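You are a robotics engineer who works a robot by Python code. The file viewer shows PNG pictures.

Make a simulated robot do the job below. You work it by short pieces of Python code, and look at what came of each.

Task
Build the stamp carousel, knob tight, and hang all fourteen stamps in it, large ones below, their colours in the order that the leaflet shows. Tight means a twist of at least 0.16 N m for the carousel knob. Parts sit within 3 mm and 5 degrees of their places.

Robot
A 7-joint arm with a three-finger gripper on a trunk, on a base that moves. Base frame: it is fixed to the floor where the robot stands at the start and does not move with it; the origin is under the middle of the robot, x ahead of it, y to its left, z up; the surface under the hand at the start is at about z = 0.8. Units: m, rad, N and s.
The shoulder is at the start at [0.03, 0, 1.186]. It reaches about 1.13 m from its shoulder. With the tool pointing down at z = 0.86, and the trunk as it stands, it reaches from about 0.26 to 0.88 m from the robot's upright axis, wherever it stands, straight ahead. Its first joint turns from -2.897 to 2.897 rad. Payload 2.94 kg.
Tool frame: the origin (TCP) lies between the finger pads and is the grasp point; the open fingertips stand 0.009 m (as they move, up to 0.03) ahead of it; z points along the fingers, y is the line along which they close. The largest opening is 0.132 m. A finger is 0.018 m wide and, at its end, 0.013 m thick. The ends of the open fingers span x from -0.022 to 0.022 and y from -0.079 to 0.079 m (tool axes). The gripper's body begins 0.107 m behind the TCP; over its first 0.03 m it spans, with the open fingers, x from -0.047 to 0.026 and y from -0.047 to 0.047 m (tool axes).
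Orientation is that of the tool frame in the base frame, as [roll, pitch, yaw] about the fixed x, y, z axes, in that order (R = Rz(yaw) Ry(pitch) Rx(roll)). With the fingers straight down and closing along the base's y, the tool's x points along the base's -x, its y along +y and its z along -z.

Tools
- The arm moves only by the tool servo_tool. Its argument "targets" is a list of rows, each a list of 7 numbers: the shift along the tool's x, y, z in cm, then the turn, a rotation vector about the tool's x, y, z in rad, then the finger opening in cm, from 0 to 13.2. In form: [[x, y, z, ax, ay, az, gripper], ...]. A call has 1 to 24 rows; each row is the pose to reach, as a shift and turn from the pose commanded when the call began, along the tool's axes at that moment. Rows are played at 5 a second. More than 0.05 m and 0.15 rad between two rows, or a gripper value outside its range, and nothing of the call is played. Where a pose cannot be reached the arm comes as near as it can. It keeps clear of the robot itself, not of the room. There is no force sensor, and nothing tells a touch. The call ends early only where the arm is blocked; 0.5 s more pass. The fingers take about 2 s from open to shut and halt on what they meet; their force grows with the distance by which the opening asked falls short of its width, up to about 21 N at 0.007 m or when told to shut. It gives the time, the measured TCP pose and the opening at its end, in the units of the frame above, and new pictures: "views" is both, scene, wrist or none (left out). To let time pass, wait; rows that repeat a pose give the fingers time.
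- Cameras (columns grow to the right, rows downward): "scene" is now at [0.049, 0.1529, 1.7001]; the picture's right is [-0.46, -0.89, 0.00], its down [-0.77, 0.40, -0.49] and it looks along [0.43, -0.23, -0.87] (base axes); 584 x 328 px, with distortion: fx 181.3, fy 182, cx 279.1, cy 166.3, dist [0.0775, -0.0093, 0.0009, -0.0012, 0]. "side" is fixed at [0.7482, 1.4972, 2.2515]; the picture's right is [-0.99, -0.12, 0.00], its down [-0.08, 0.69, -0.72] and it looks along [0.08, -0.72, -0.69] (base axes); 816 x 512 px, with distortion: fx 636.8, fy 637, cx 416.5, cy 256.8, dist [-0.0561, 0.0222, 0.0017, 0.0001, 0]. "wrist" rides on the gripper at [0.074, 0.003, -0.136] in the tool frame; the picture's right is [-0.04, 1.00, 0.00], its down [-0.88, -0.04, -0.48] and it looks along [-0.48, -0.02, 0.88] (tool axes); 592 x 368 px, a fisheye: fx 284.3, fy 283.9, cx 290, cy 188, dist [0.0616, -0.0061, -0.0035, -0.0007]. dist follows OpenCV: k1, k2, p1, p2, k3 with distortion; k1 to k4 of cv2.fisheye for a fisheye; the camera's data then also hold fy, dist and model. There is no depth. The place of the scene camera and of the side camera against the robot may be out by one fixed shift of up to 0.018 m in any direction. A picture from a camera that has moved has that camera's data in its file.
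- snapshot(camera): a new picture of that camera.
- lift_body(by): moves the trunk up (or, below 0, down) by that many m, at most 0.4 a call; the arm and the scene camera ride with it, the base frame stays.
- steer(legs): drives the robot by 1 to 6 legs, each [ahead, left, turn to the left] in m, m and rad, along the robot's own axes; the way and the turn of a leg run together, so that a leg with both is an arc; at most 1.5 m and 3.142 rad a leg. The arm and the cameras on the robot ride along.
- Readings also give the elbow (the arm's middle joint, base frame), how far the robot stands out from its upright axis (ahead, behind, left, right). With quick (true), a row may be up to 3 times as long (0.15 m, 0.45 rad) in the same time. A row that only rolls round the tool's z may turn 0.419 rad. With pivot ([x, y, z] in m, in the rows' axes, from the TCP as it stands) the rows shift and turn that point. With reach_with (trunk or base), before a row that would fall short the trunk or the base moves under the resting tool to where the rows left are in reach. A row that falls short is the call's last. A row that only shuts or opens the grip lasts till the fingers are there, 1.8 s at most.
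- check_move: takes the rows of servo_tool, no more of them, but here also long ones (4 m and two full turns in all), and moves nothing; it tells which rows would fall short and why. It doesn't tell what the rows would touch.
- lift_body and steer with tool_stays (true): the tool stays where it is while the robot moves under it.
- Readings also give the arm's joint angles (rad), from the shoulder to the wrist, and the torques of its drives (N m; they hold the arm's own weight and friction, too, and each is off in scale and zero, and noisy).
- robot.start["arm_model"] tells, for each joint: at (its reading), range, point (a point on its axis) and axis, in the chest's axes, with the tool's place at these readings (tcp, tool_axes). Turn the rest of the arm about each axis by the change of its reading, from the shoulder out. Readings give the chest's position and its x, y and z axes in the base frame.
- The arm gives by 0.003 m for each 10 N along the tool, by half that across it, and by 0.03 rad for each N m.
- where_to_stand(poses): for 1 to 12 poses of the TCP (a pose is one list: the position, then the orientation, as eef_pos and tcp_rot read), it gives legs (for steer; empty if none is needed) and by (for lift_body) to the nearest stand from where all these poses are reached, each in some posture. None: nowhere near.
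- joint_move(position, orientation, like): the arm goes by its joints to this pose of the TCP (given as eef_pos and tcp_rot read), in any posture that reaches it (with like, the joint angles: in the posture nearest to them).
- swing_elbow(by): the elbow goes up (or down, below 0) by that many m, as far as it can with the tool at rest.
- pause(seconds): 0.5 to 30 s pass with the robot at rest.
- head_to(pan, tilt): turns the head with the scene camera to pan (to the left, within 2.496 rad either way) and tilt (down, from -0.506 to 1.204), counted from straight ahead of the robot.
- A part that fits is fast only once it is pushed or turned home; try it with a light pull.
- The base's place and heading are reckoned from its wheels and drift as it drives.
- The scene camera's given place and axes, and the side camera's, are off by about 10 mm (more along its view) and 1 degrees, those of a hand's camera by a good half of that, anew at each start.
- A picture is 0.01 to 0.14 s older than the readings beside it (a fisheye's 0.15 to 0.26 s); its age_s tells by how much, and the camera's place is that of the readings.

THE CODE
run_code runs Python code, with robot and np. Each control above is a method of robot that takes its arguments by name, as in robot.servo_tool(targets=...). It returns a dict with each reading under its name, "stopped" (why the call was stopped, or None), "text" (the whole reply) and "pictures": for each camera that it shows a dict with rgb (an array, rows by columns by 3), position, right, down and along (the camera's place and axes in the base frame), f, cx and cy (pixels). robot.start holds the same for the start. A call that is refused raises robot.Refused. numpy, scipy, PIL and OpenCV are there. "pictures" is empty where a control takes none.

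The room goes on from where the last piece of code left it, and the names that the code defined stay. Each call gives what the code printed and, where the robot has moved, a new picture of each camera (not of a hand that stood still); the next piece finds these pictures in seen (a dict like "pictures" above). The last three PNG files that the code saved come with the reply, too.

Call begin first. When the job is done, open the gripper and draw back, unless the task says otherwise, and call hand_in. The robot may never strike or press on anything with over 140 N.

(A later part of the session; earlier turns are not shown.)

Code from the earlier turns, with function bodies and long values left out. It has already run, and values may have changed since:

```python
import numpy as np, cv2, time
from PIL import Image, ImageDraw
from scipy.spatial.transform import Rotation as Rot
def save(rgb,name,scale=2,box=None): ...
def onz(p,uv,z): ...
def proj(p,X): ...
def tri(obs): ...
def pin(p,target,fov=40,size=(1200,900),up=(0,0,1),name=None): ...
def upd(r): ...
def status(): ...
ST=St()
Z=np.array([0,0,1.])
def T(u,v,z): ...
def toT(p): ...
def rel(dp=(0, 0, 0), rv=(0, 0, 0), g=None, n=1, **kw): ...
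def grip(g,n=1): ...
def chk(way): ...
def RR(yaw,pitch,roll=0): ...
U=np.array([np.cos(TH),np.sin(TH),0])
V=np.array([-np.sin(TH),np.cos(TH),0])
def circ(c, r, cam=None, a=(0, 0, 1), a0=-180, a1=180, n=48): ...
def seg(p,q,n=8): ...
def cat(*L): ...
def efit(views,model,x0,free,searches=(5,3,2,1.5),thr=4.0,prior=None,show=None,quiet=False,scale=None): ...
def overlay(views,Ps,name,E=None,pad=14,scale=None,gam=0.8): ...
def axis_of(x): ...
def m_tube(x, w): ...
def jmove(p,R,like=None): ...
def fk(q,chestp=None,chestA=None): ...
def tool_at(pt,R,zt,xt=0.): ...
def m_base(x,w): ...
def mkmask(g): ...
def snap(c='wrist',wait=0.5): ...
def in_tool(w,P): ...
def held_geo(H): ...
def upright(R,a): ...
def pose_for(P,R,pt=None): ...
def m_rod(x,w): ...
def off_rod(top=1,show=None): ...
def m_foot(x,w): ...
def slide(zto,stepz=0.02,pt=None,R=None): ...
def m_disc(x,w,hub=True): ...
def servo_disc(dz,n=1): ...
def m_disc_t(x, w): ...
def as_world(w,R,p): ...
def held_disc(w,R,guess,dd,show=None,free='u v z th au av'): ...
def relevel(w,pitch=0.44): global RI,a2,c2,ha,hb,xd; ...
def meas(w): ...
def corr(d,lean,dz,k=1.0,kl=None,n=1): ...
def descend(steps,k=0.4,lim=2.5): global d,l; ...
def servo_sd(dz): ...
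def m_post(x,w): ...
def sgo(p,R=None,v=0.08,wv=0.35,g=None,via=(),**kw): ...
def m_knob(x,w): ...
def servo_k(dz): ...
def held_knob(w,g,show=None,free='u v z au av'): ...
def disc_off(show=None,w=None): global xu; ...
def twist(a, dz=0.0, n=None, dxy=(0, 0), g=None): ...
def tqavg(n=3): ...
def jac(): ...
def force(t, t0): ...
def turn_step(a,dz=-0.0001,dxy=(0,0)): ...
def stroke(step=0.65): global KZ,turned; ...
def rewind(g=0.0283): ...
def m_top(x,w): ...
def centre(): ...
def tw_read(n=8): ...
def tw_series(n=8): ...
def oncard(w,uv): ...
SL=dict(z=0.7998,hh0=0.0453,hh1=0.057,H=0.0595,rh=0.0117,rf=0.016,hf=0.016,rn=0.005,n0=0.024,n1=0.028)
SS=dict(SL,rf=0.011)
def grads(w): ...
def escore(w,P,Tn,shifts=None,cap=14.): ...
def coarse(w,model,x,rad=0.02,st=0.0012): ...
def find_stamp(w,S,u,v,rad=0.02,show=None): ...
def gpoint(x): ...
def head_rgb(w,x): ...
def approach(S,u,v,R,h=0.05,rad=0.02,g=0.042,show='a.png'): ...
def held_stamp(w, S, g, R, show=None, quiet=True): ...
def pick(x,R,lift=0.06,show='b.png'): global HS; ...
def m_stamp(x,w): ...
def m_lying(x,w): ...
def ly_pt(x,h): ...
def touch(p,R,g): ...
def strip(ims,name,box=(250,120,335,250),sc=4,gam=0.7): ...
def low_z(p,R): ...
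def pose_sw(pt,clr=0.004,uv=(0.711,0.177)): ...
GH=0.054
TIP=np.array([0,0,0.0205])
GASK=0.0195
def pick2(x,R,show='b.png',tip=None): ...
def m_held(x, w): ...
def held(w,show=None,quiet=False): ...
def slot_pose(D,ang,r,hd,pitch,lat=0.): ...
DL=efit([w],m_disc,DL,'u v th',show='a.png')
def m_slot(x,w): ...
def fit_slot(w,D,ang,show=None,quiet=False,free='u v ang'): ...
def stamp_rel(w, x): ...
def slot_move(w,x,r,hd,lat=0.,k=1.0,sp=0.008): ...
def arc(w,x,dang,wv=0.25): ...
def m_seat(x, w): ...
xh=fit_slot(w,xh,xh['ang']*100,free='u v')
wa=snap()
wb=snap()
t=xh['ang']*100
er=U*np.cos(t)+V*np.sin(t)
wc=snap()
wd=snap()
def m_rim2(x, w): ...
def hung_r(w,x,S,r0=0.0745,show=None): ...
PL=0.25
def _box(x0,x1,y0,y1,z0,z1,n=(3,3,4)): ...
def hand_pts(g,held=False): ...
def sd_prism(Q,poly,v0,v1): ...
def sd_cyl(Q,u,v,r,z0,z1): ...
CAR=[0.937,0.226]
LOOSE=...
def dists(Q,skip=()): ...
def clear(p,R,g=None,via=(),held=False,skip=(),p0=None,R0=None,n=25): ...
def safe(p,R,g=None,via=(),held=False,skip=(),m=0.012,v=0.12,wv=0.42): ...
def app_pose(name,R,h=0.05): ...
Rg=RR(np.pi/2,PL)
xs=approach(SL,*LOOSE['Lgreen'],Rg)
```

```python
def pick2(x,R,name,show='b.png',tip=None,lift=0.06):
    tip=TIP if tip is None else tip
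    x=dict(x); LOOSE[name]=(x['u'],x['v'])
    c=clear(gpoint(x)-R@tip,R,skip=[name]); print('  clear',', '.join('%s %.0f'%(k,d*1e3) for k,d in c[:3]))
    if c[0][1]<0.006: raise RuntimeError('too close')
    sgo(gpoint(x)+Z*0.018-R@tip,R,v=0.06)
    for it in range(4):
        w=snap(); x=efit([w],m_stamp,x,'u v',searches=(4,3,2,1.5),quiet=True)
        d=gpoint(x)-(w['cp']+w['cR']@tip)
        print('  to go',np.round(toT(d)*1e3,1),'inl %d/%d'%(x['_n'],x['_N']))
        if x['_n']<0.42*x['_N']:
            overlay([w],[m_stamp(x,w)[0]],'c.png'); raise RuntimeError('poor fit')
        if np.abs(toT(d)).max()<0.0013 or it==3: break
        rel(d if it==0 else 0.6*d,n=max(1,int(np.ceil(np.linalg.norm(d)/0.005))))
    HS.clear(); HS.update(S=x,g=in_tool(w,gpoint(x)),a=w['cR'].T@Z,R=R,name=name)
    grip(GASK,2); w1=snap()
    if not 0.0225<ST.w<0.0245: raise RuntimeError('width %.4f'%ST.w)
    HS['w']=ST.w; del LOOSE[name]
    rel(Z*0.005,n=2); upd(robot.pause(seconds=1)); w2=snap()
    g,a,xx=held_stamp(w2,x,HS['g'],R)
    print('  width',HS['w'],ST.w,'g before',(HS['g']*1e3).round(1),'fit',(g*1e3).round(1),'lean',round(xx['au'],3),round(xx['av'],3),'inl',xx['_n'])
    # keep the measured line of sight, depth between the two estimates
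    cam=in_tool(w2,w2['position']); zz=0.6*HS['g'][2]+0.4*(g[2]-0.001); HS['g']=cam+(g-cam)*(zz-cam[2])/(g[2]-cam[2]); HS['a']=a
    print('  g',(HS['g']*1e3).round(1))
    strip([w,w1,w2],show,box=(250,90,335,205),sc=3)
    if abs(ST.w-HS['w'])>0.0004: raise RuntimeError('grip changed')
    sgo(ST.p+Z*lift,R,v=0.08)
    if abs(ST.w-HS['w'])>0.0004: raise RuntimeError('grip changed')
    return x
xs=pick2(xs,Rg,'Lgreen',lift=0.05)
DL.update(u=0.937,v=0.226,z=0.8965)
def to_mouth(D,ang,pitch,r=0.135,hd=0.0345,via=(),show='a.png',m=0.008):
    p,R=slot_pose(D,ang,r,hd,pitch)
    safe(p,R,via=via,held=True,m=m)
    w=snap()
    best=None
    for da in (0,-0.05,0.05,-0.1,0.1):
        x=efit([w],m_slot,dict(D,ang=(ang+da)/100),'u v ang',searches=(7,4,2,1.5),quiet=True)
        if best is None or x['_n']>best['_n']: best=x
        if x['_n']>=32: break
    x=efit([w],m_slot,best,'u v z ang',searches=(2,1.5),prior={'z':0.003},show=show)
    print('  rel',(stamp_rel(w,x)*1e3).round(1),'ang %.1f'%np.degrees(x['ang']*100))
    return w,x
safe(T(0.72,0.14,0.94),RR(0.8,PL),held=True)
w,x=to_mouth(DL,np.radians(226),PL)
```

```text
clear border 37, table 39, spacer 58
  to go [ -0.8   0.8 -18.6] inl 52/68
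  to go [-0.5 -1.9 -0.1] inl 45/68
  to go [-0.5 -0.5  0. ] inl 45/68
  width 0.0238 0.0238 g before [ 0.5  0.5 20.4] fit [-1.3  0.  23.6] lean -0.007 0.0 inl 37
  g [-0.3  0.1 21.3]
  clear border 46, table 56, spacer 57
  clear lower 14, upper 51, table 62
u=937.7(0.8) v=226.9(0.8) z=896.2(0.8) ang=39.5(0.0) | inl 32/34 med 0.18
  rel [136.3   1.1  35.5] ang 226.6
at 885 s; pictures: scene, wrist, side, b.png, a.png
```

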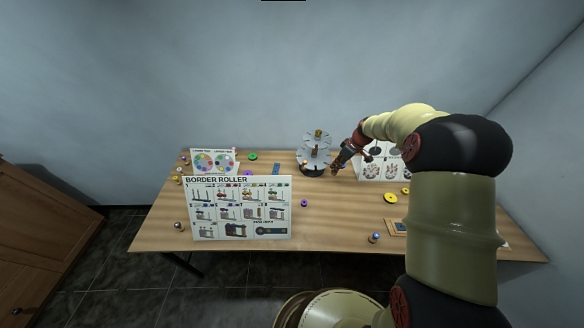

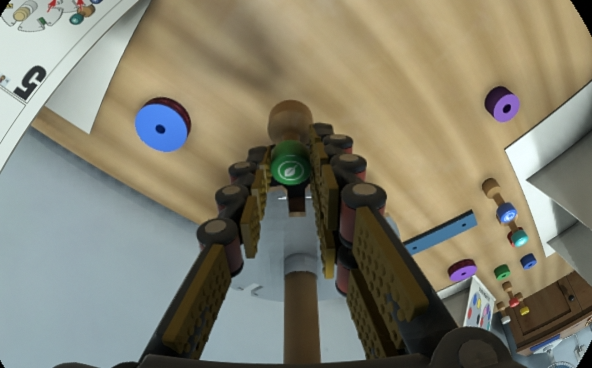

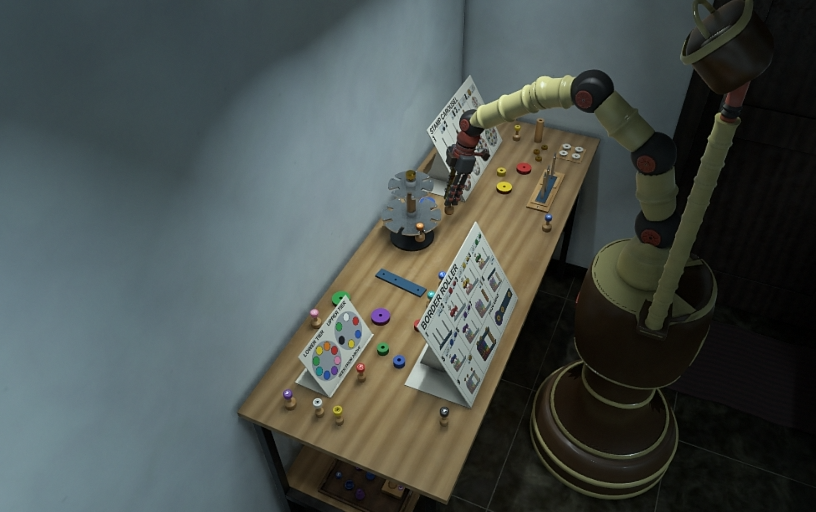

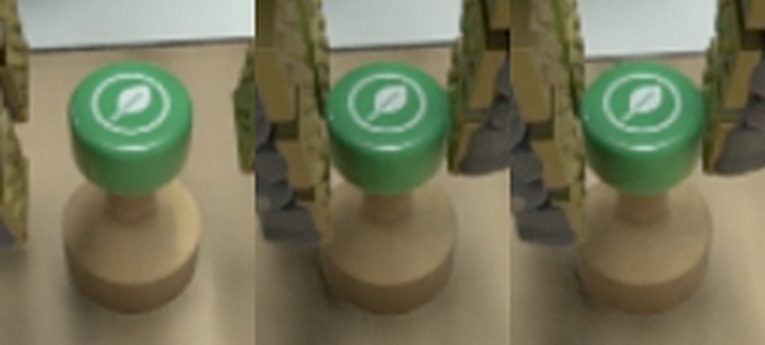

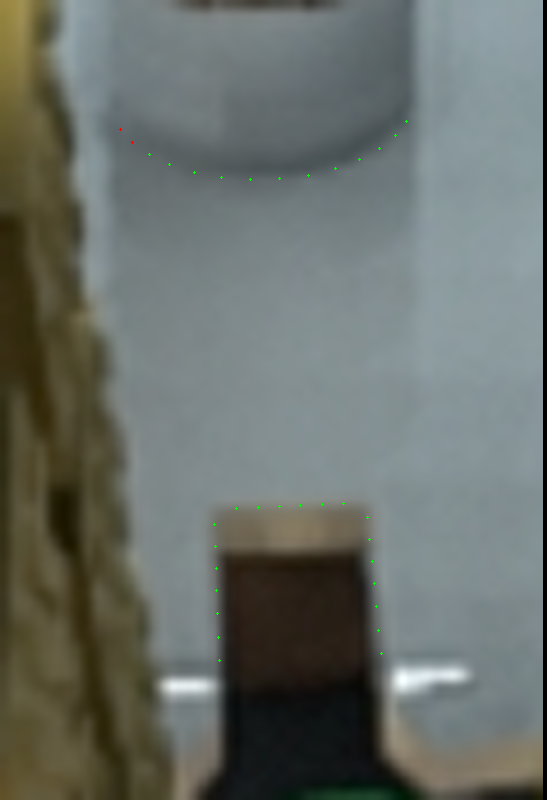

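```python
def seat_fit(w,x,show=None):
    # hub first, then hub and rim
    xh=efit([w],m_slot,dict(x,slot=0),'u v',searches=(5,3,2,1.5),quiet=True)
    if xh['_n']<7: xh=dict(x)
    best=None
    for dr in (0,-0.0012,0.0012):
        t=x['ang']*100
        k=efit([w],m_rim2,dict(xh,u=xh['u']+dr*np.cos(t),v=xh['v']+dr*np.sin(t)),'u v',searches=(2,1.5),quiet=True)
        if best is None or k['_n']>best['_n']: best=k
    best=efit([w],m_rim2,best,'u v z',searches=(1.5,1.5),prior={'z':0.002},quiet=True,show=show)
    print('  seat',(stamp_rel(w,best)*1e3).round(1),'inl %d/%d'%(best['_n'],best['_N']),'disc %.1f %.1f %.1f'%(best['u']*1e3,best['v']*1e3,best['z']*1e3),'w',ST.w)
    if abs(ST.w-HS['w'])>0.0006: raise RuntimeError('grip changed')
    return best
def insert(w,x,rs,hd=0.035):
    slot_move(w,x,x['R']+0.019,hd)
    w=snap(); x=efit([w],m_slot,dict(x,slot=1),'u v z ang',searches=(4,2,1.5),prior={'z':0.003},quiet=True)
    s=stamp_rel(w,x); print('  mouth',(s*1e3).round(1),'inl',x['_n'],'ang %.1f'%np.degrees(x['ang']*100))
    if x['_n']<22 or abs(s[1])>0.003 or abs(s[2]-hd)>0.003: overlay([w],[m_slot(x,w)[0]],'c.png'); raise RuntimeError('mouth')
    slot_move(w,x,rs+0.0025,hd,sp=0.005)
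    w=snap(); x=seat_fit(w,x)
    return w,x
def release(w,x,rs,S,hd=0.0372,go_=0.032,show='a.png'):
    for it in range(3):
        s=stamp_rel(w,x)
        if abs(s[0]-rs)<0.0009 and abs(s[2]-hd)<0.0013: break
        slot_move(w,x,rs,hd,lat=s[1],k=0.8,sp=0.003); w=snap(); x=seat_fit(w,x)
    if abs(stamp_rel(w,x)[0]-rs)>0.002: raise RuntimeError('radius')
    wa=w; grip(go_,2); wb=snap()
    t=x['ang']*100; er=U*np.cos(t)+V*np.sin(t)
    rel(-ST.R[:,2]*0.028+er*0.006,n=5); wc=snap()
    hung_r(wb,x,S,rs); xd,s=hung_r(wc,x,S,rs,show=show)
    rel(er*0.03+Z*0.012,g=0.042,n=4)
    return np.arctan2(s['v']-xd['v'],s['u']-xd['u'])%(2*np.pi)
RL=0.0742
w,x=insert(w,x,RL)
x=arc(w,x,np.radians(157.5)-x['ang']*100)
w=snap(); x=seat_fit(w,x,show='b.png')
```

```text
mouth [117.9  -2.   34.8] inl 32 ang 226.7
  seat [74.4  1.4 37.4] inl 43/54 disc 937.2 226.6 897.4 w 0.0238
  seat [76.1  0.6 36.6] inl 38/54 disc 936.5 226.6 896.6 w 0.0238
at 894 s; pictures: scene, wrist, side, b.png
```

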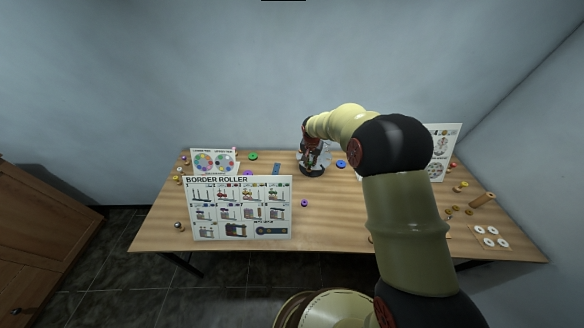

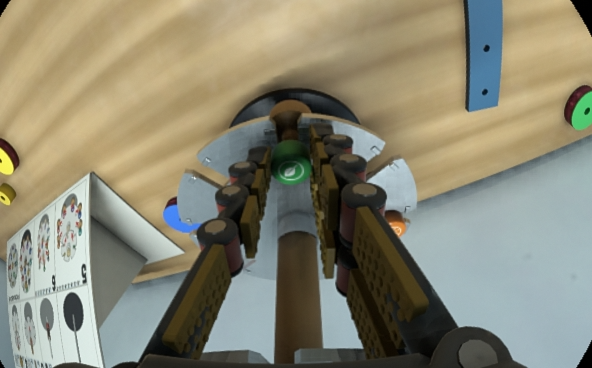

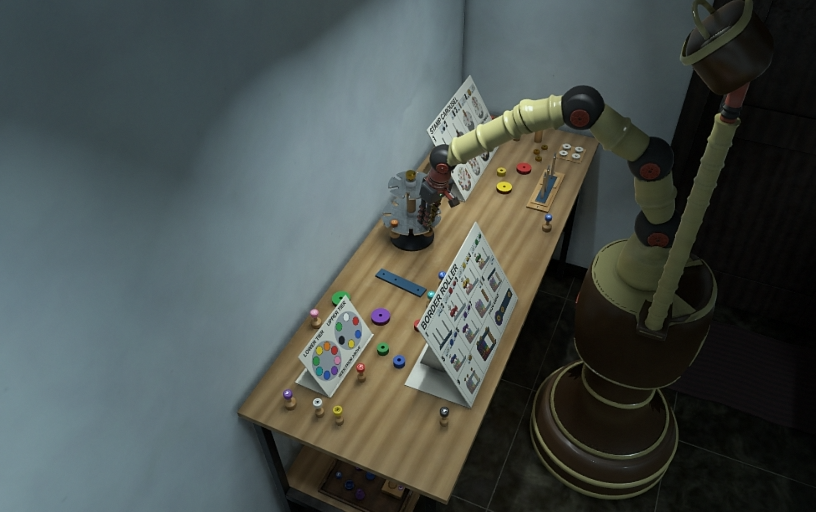

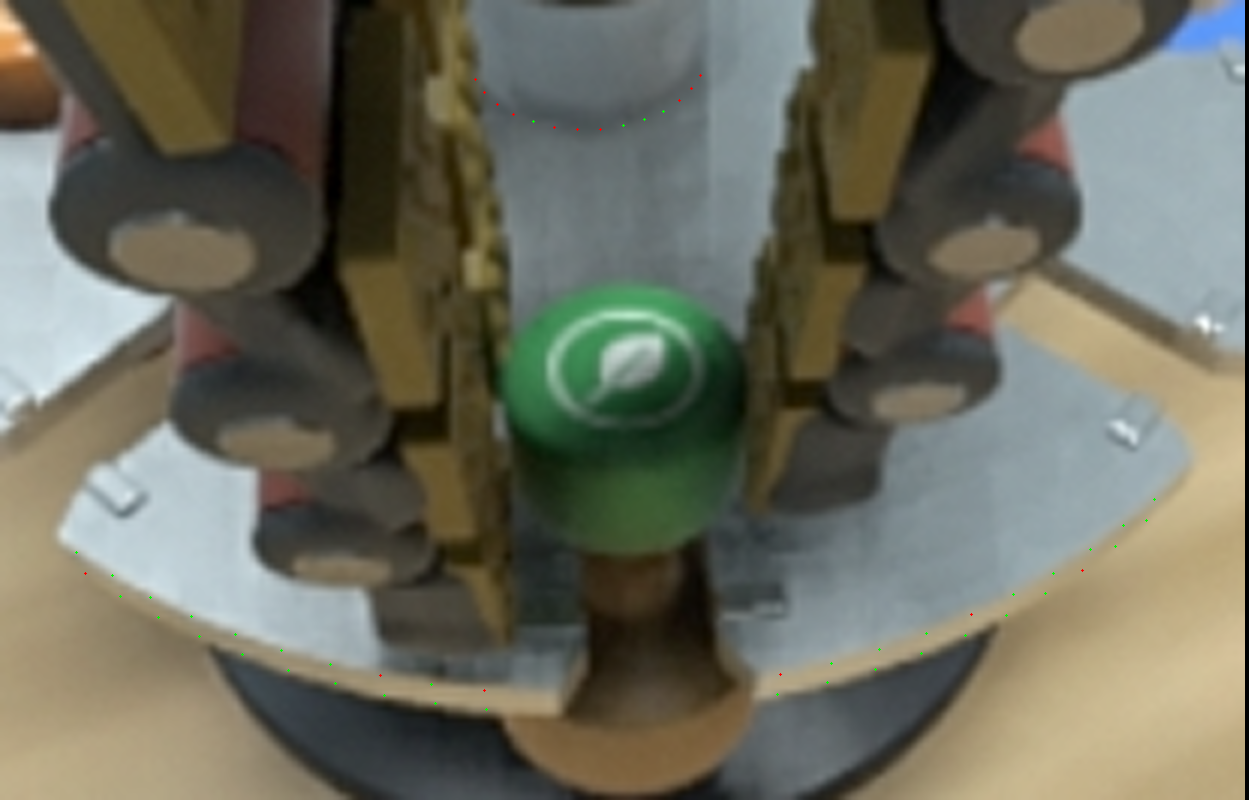

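```python
angs={}
angs['green']=release(w,x,RL,SL)
safe(T(0.80,0.26,1.0),RR(0,PL),m=0.005)
for hd_ in (np.pi/2,1.9,2.2,1.2):
    Rt=RR(hd_,PL); print(hd_,[(k,round(d*1e3)) for k,d in clear(app_pose('Lteal',Rt,0),Rt,g=0.042,p0=app_pose('Lteal',Rt,0.1),R0=Rt,skip=['Lteal'])[:4]])
for hd_ in (np.pi/2,-np.pi/2,-2.0,2.6):
    Rt=RR(hd_,PL); print(hd_,[(k,round(d*1e3)) for k,d in clear(app_pose('Lteal',Rt,0),Rt,g=0.036,p0=app_pose('Lteal',Rt,0.1),R0=Rt,skip=['Lteal'])[:4]])
```

```text
seat [75.3  0.4 36.1] inl 43/54 disc 937.3 226.5 896.5 w 0.0238
  seat [73.7  0.8 37.5] inl 42/54 disc 937.5 226.3 896.3 w 0.0238
  hung r 73.1 ang 157.8  disc 937.5 226.3 inl 36/54 stamp 29/36
  hung r 72.8 ang 157.9  disc 938.7 226.7 inl 47/54 stamp 36/36
  clear upper 27, border 28, lower 35
1.5707963267948966 [('border', 6), ('table', 39), ('Sblue', 48), ('lower', 116)]
1.9 [('border', 4), ('table', 39), ('Sblue', 41), ('upper', 90)]
2.2 [('border', 2), ('Sblue', 30), ('table', 39), ('upper', 88)]
1.2 [('border', -6), ('table', 39), ('Sblue', 52), ('spacer', 155)]
1.5707963267948966 [('border', 6), ('table', 39), ('Sblue', 48), ('lower', 116)]
-1.5707963267948966 [('border', 6), ('table', 39), ('Sblue', 51), ('card', 159)]
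-2.0 [('border', 7), ('table', 39), ('Sblue', 39), ('card', 115)]
2.6 [('border', 6), ('Sblue', 23), ('table', 39), ('upper', 98)]
at 902 s; pictures: scene, wrist, side, a.png
```

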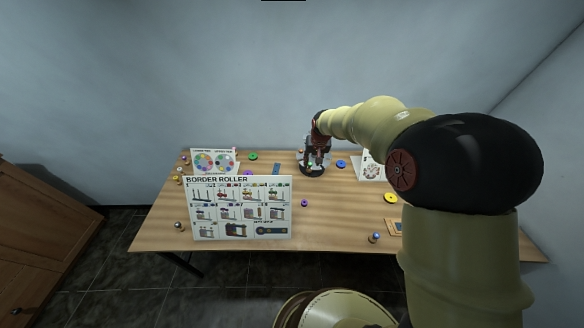

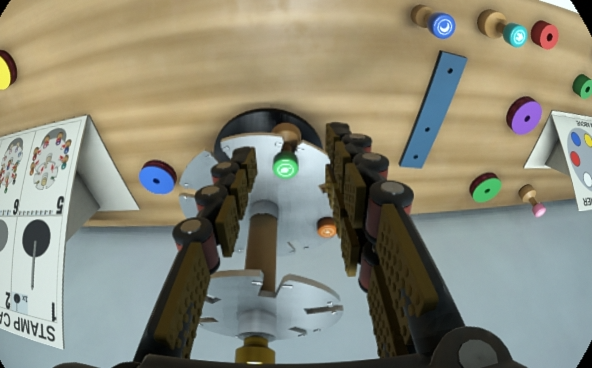

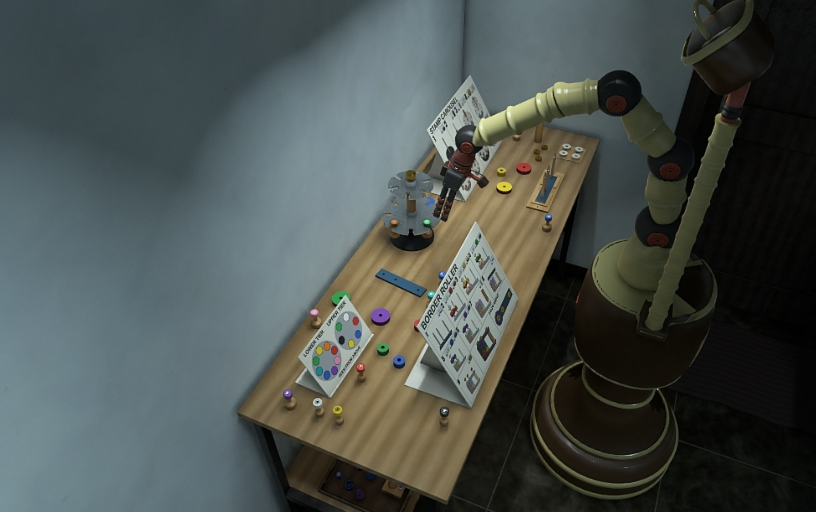

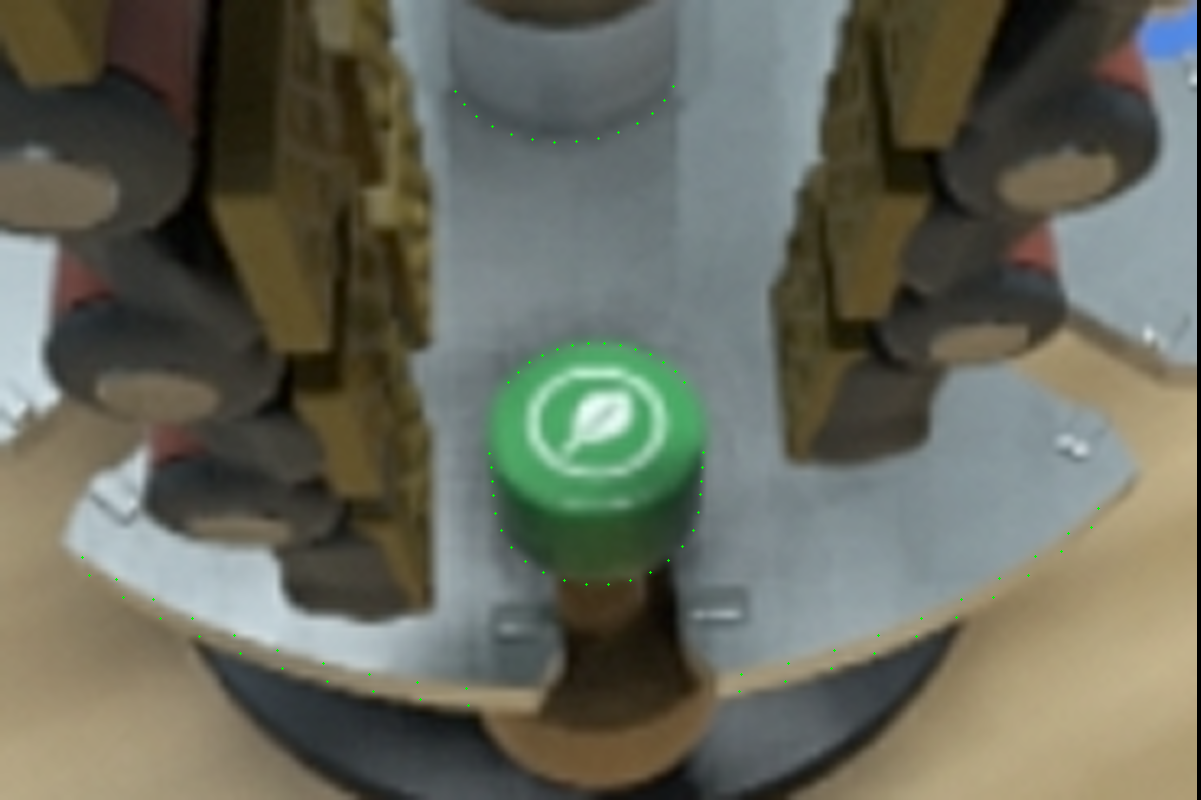

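```python
RL=0.0745
safe(T(0.73,0.20,1.0),RR(np.pi/2,0.45)); wA=snap()
safe(T(0.76,0.27,1.08),RR(np.pi/2,0.45)); wB=snap()
def wire(w,name,sc=2):
    im=cv2.resize(w['rgb'],None,fx=sc,fy=sc,interpolation=cv2.INTER_CUBIC)
    for v_ in (0.355,0.775):
        P=[(0.52,0.8),(0.674,1.065),(0.715,0.8),(0.52,0.8)]
        for a,b in zip(P,P[1:]):
            X=np.array([T(a[0]+(b[0]-a[0])*t,v_,a[1]+(b[1]-a[1])*t) for t in np.linspace(0,1,30)]); q=proj(w,X)
            for k in q: cv2.circle(im,(int((k[0]+.5)*sc),int((k[1]+.5)*sc)),1,(255,0,0),-1)
    Image.fromarray(im).save(name)
wire(wA,'a.png'); wire(wB,'b.png')
```

```text
clear upper 44, lower 65, border 79
  clear border 72, upper 73, lower 94
at 909 s; pictures: scene, wrist, side, a.png, b.png
```

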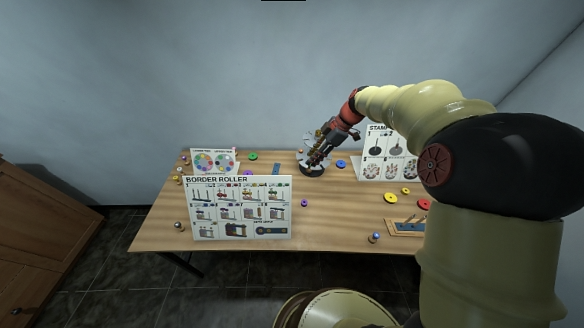

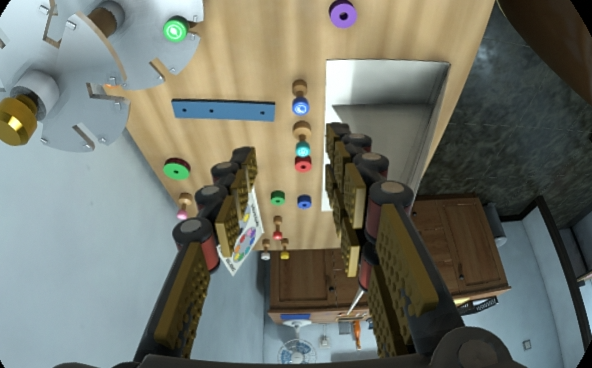

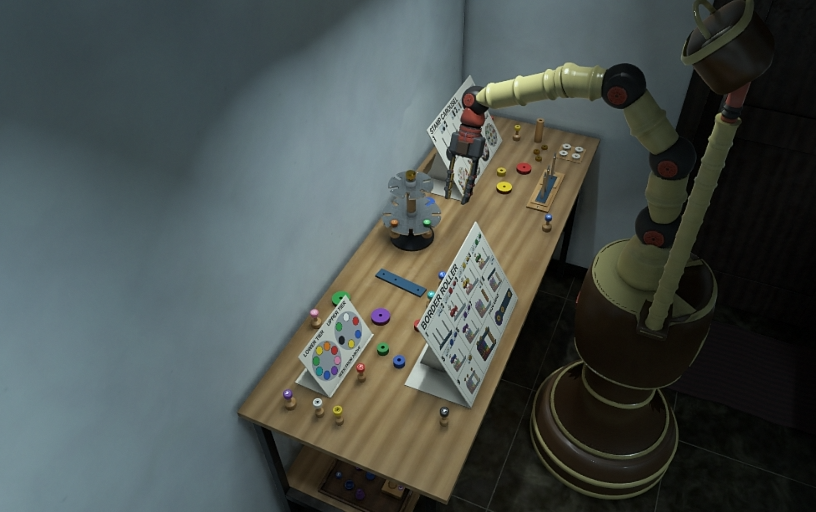

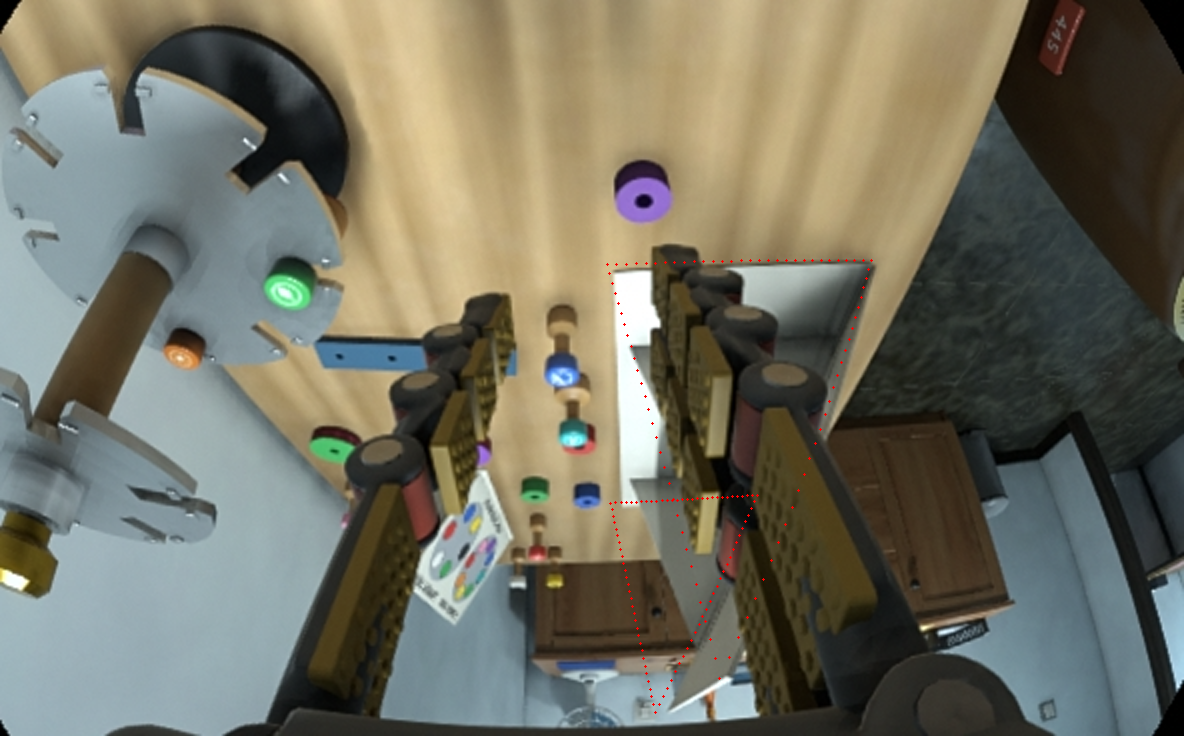

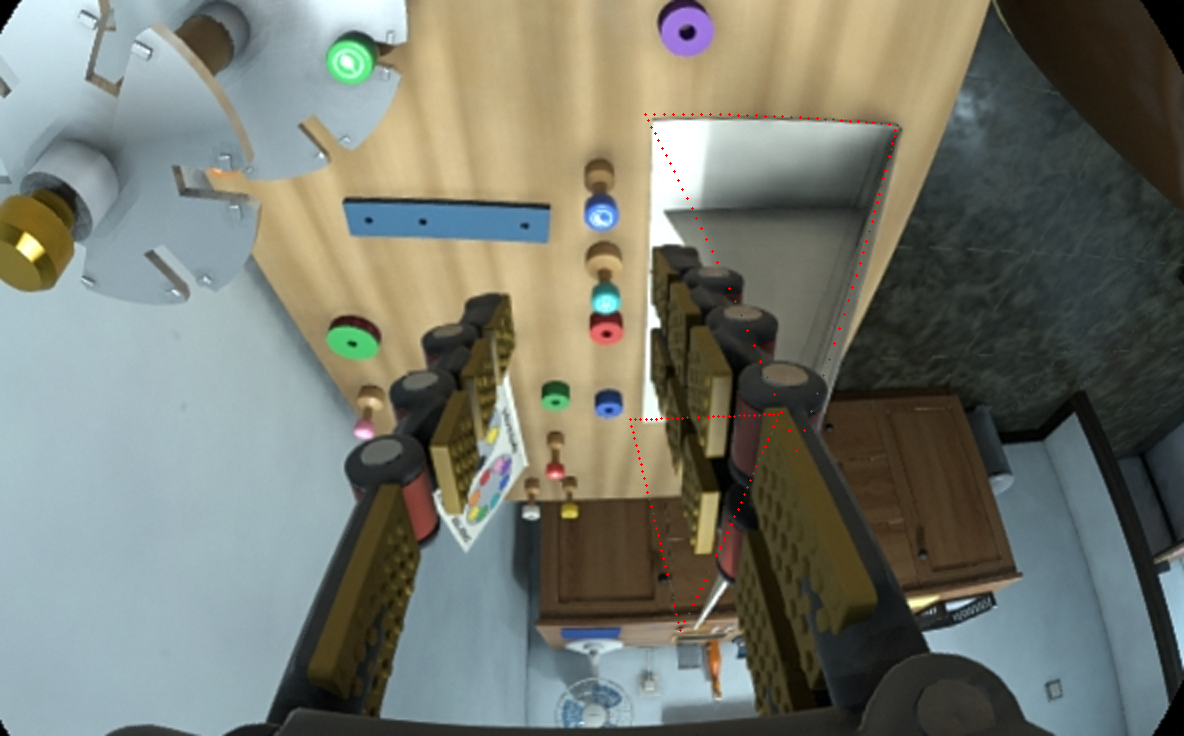

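```python
print(toT(tri([(wA,(669/2,712/2)),(wB,(696/2,627/2))])[0] if isinstance(tri([(wA,(669/2,712/2)),(wB,(696/2,627/2))]),tuple) else tri([(wA,(669/2,712/2)),(wB,(696/2,627/2))])))
for uv in ((651,119),(899,128),(665,211),(643,421)): print(toT(onz(wB,(uv[0]/2,uv[1]/2),0.8005)))
print(toT(onz(wA,(630/2,345/2),0.8005)),toT(onz(wA,(631/2,479/2),0.8005)))
for nm,S in (('Lteal',SL),('Sblue',SS)):
    k=find_stamp(wB,S,*LOOSE[nm],rad=0.02); print(nm,k['u'],k['v'],k['_n'],k['_N']); LOOSE[nm]=(k['u'],k['v'])
_d0=dists
def dists(Q,skip=()):
    D=_d0(Q,tuple(skip)+('border',))
    D['border']=min(sd_prism(Q,[(0.518,0.8),(0.672,1.066),(0.677,1.063),(0.526,0.8)],0.353,0.78).min(),
        sd_prism(Q,[(0.525,0.8),(0.64,0.995),(0.705,0.8)],0.425,0.445).min(),sd_prism(Q,[(0.525,0.8),(0.64,0.995),(0.705,0.8)],0.68,0.70).min())
    return D
for hd_ in (np.pi/2,1.8,2.0):
    Rt=RR(hd_,PL); print(hd_,[(k,round(d*1e3)) for k,d in clear(app_pose('Lteal',Rt,0),Rt,g=0.042,p0=app_pose('Lteal',Rt,0.2),R0=Rt,skip=['Lteal'])[:4]])
Rt=RR(1.8,PL); print(chk([(app_pose('Lteal',Rt,0.1),Rt),(app_pose('Lteal',Rt,0),Rt)]))
```

```text
[0.6596 0.752  1.0672]
[0.7102 0.3593 0.8005]
[0.5166 0.3578 0.8005]
[0.695  0.4449 0.8005]
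[0.6974 0.7805 0.8005]
[0.6969 0.4463 0.8005] [0.6893 0.7045 0.8005]
Lteal 0.7466429112885561 0.49082359303834044 61 68
Sblue 0.7487891266590834 0.4026972322727334 58 68
1.5707963267948966 [('border', 18), ('table', 39), ('Sblue', 50), ('lower', 121)]
1.8 [('border', 25), ('table', 39), ('Sblue', 44), ('upper', 101)]
2.0 [('border', 25), ('table', 39), ('Sblue', 39), ('upper', 92)]
every row is in reach
{'stopped': None, 'text': 'every row is in reach', 'every row is in reach': '', 'pictures': {}}
at 909 s; pictures: scene, wrist, side
```

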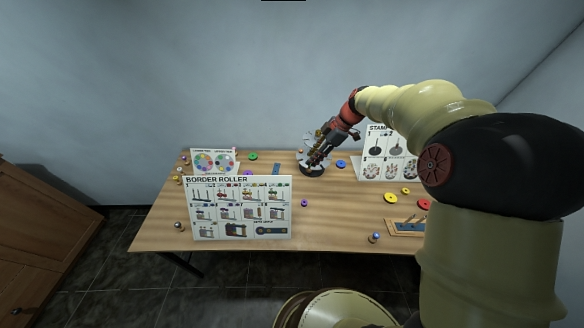

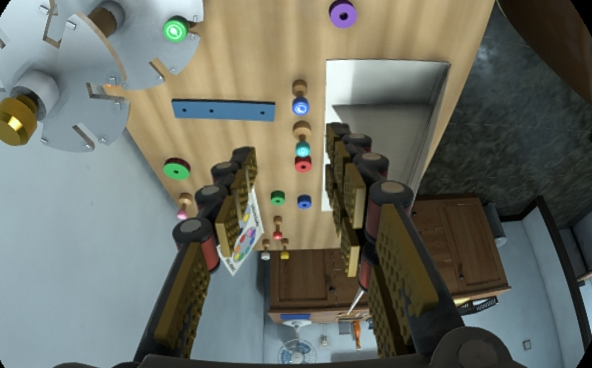

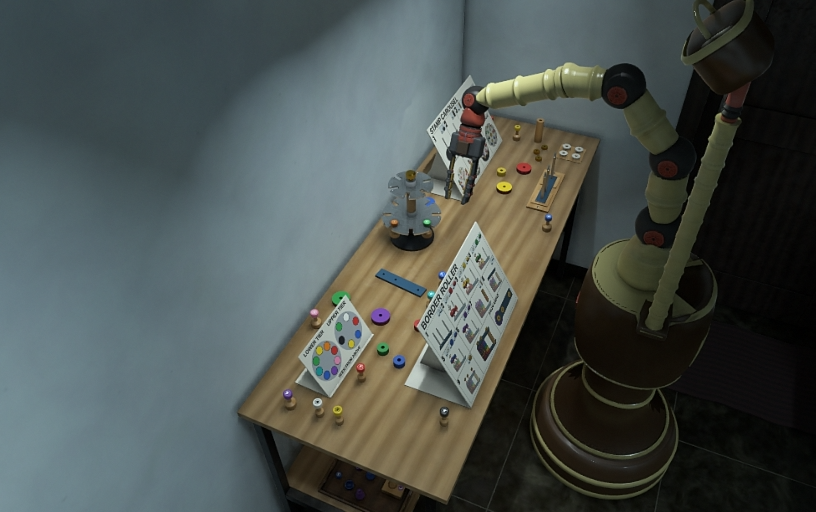

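```python
am=robot.start['arm_model']
try:
    print([np.round(np.linalg.norm(np.array(j['point'])-np.array(am['tcp'])),3) for j in am['joints']])
except Exception as e: print(am)
safe(app_pose('Lteal',Rt,0.13),Rt,v=0.1)
safe(app_pose('Lteal',Rt,0.05),Rt,v=0.08)
xs=approach(SL,*LOOSE['Lteal'],Rt); status()
s=snap('side',0); pin(s,T(0.74,0.45,1.05),fov=18,size=(800,800),name='b.png');
```

```text
{'at': [0.09861, -0.00506, 0.4112, 1.88146, 0.00017, 0.85155, -0.09879], 'range': [[-2.86234, 2.86234], [-1.46608, 2.05949], [-0.45379, 1.65806], [0.03491, 2.56563], [-2.86234, 2.86234], [-2.00713, 2.00713], [-3.00197, 3.00197]], 'point': [[0.0264, -0.0006, -0.1768], [0.0258, -0.0008, 0.0012], [0.0239, -0.0008, 0.2248], [0.1491, -0.0134, 0.4142], [0.2756, -0.0258, 0.3592], [0.4869, -0.0465, 0.1755], [0.4873, -0.0465, 0.1055]], 'axis': [[0.0035, 0.0006, -1.0], [0.0984, 0.9951, 0.001], [0.0984, 0.9951, 0.001], [0.0984, 0.9951, 0.001], [0.7525, -0.0738, -0.6544], [0.0986, 0.9951, 0.0012], [0.006, 0.0006, -1.0]], 'slides': [False, False, False, False, False, False, False], 'tcp': [0.4885, -0.0464, -0.0925], 'tool_axes': [[-1.0, 0.0, -0.006], [0.0, 1.0, 0.0006], [0.006, 0.0006, -1.0]]}
  clear border 29, upper 76, Lteal 108
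  clear border 25, Lteal 30, Sblue 58
stamp at 747.0 491.0 inl 53/68 foot r 15.3 rgb [55. 85. 74.]
t 914.3 p [0.8614 0.2318 0.9239] err mm [ 0.4424 -0.651   0.5373] rot err [-0.0029  0.0018  0.0015] w 0.042 
 q [-0.37, 0.297, 0.585, 1.349, 0.318, 0.892, -1.614] tq [2.36, -27.77, -25.38, -13.61, 0.52, 0.05, -0.09] 
 base [0.2082, 0.1292, -0.296] trunk [-0.148, 0.392] elbow [0.4982, 0.1396, 1.4062]
at 914 s; pictures: scene, wrist, side, a.png, b.png
```

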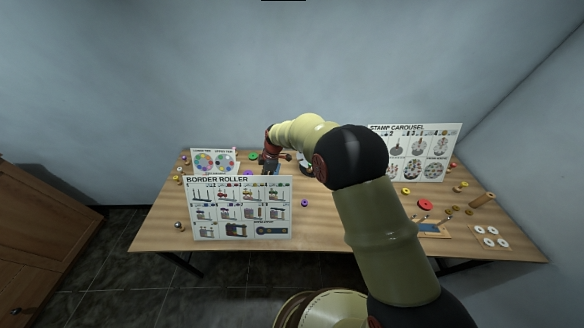

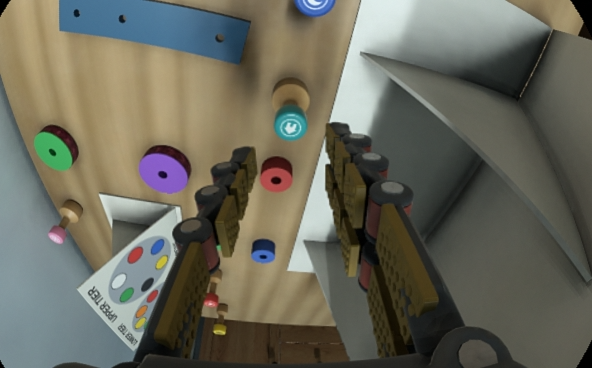

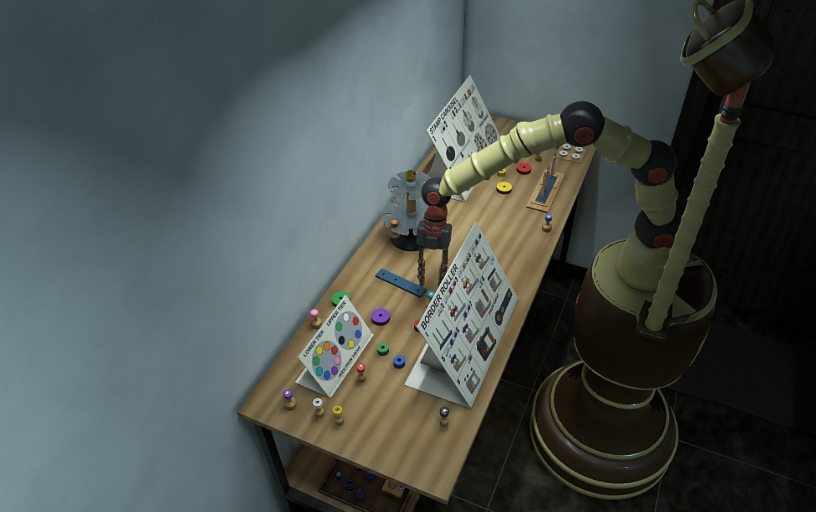

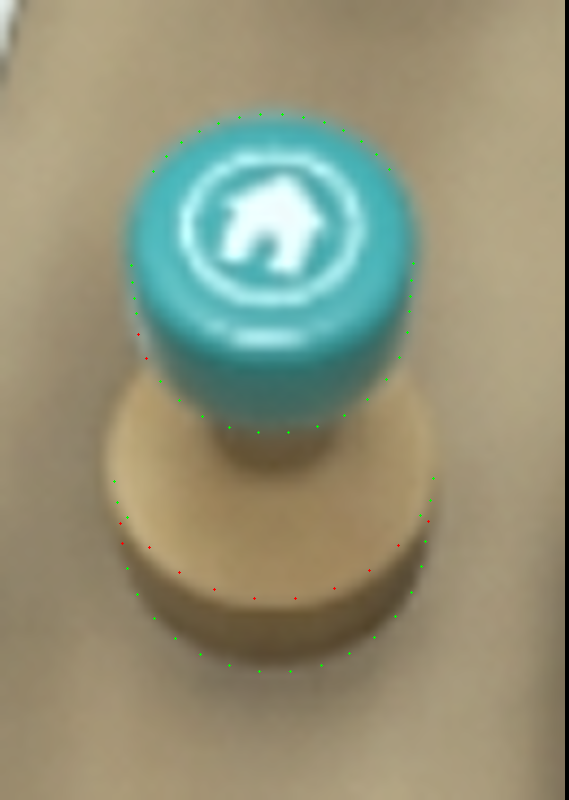

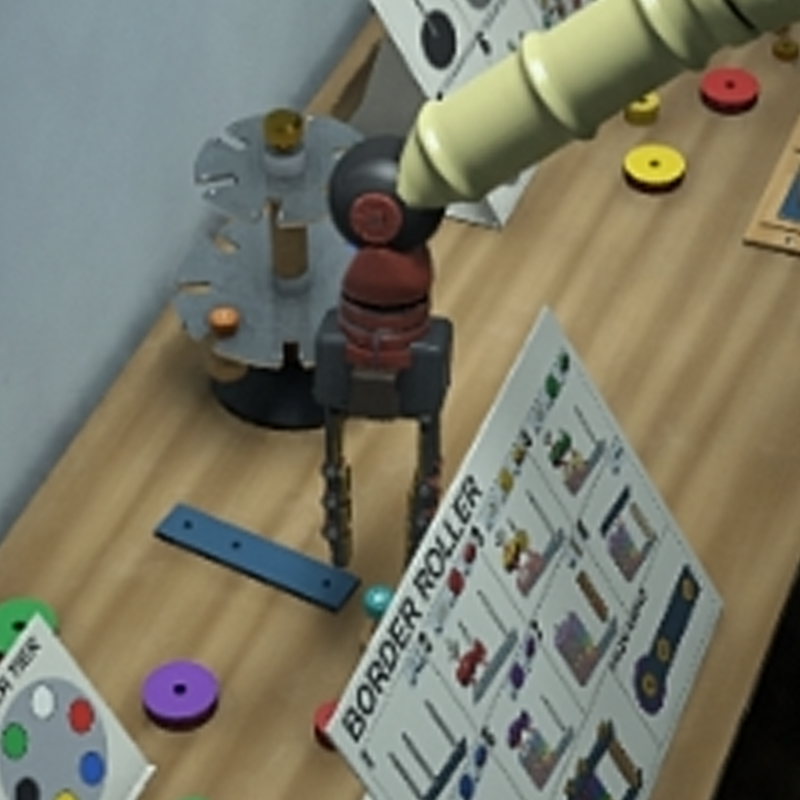

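```python
xs=pick2(xs,Rt,'Lteal',lift=0.085)
safe(T(0.76,0.22,ST.p[2]),RR(1.5,PL),held=True,via=[T(0.762,0.40,ST.p[2])])
safe(T(0.76,0.16,0.945),RR(0.4,PL),held=True)
w,x=to_mouth(DL,angs['green']+np.pi/4,PL)
```

```text
clear border 27, table 39, Sblue 44
  to go [  0.3  -1.  -19.2] inl 41/68
  to go [0.2 1.2 1.1] inl 43/68
  width 0.0235 0.0235 g before [-1.4 -0.5 19.8] fit [-2.2 -0.  20. ] lean 0.002 -0.01 inl 31
  g [-2.  -0.  19.5]
  clear border 28, Sblue 30, lower 57
  clear lower 53, upper 64, table 73
  clear lower 16, upper 51, table 62
u=937.5(0.9) v=227.1(0.4) z=897.1(0.7) ang=35.6(0.0) | inl 32/34 med 0.09
  rel [135.8  -1.9  35.4] ang 204.0
at 931 s; pictures: scene, wrist, side, b.png, a.png
```

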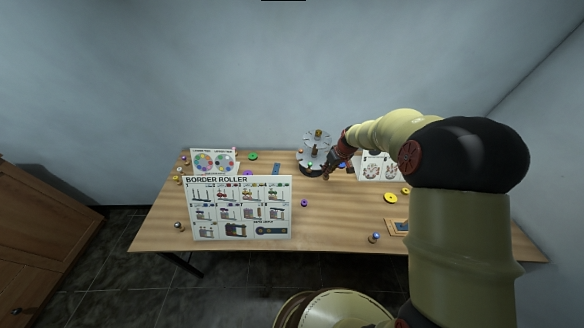

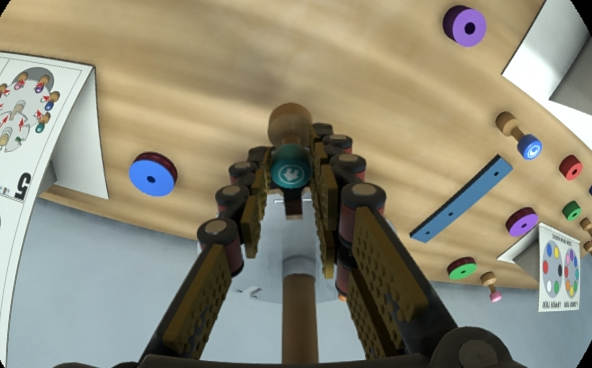

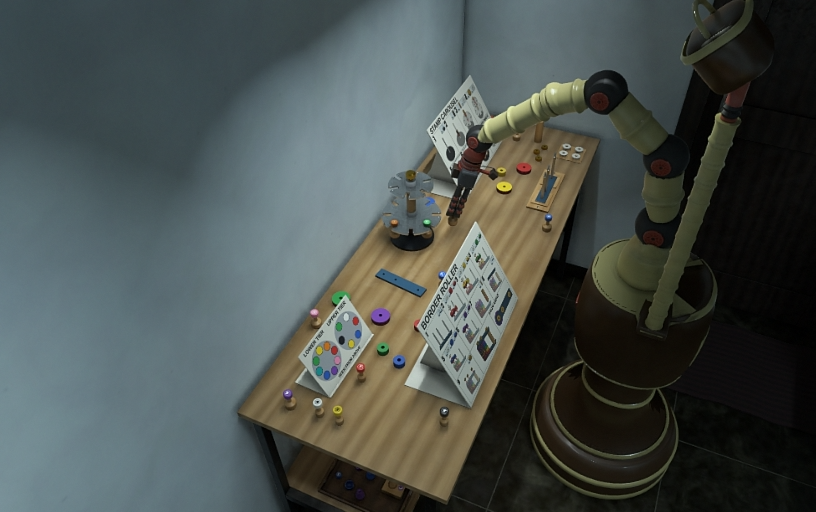

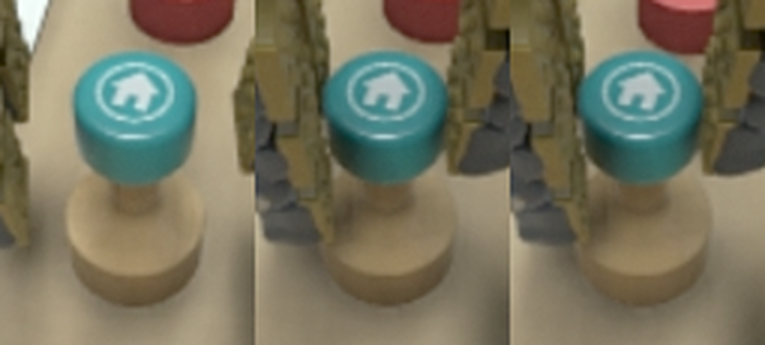

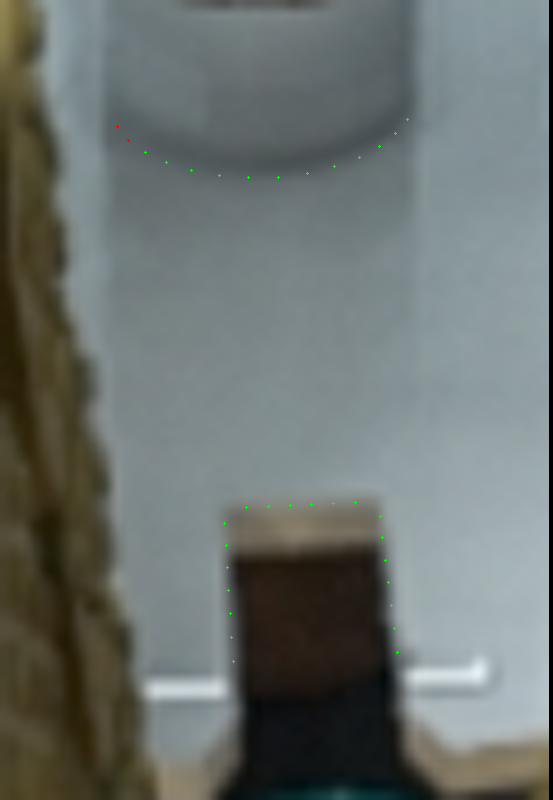

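```python
def hcorner(pitch): return GH-((0.030-HS['g'][2])*np.cos(pitch)+(0.022-HS['g'][0])*np.sin(pitch))
def hang(w,x,rs,S,a_end,pitch,go_=0.032):
    hc=hcorner(pitch); print('  corner h %.1f'%(hc*1e3))
    w,x=insert(w,x,rs,hd=max(hc-0.0048,0.0335))
    if a_end is not None:
        x=arc(w,x,a_end-x['ang']*100); w=snap(); x=seat_fit(w,x,show='b.png')
    return release(w,x,rs,S,hd=hc-0.0024,go_=go_)
angs['teal']=hang(w,x,RL,SL,np.radians(157.5),PL)
safe(T(0.78,0.24,1.0),RR(0,PL),m=0.005)
Rb=RR(0,PL)
safe(app_pose('Lblue',Rb),Rb,via=[T(0.6,0.07,0.98)])
xs=approach(SL,*LOOSE['Lblue'],Rb,show='c.png'); status()
```

```text
corner h 37.9
  mouth [118.2   0.2  31.1] inl 28 ang 204.0
  seat [74.6  0.  36. ] inl 43/54 disc 938.3 226.5 897.2 w 0.0231
  seat [75.2 -1.1 35.1] inl 43/54 disc 936.5 225.4 897.6 w 0.0231
  hung r 75.7 ang 156.5  disc 936.6 225.5 inl 43/54 stamp 27/36
  hung r 76.1 ang 156.6  disc 935.4 226.7 inl 40/54 stamp 25/36
  clear border 23, upper 28, lower 37
  clear Lblue 30, upper 59, lower 72
stamp at 531.4 7.8 inl 55/68 foot r 15.9 rgb [43. 43. 53.]
t 949.7 p [ 0.508  -0.1428  0.9232] err mm [-2.4115  1.089  -0.1627] rot err [-0.0027  0.0061  0.0018] w 0.0417 
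 q [0.56, -0.384, 0.745, 2.122, 0.284, 0.461, -0.789] tq [1.79, -10.69, -18.55, -11.16, 0.16, -0.48, -0.04] 
 base [0.2082, 0.1292, -0.296] trunk [-0.148, 0.392] elbow [0.2556, 0.0909, 1.4849]
at 950 s; pictures: scene, wrist, side, b.png, a.png, c.png
```

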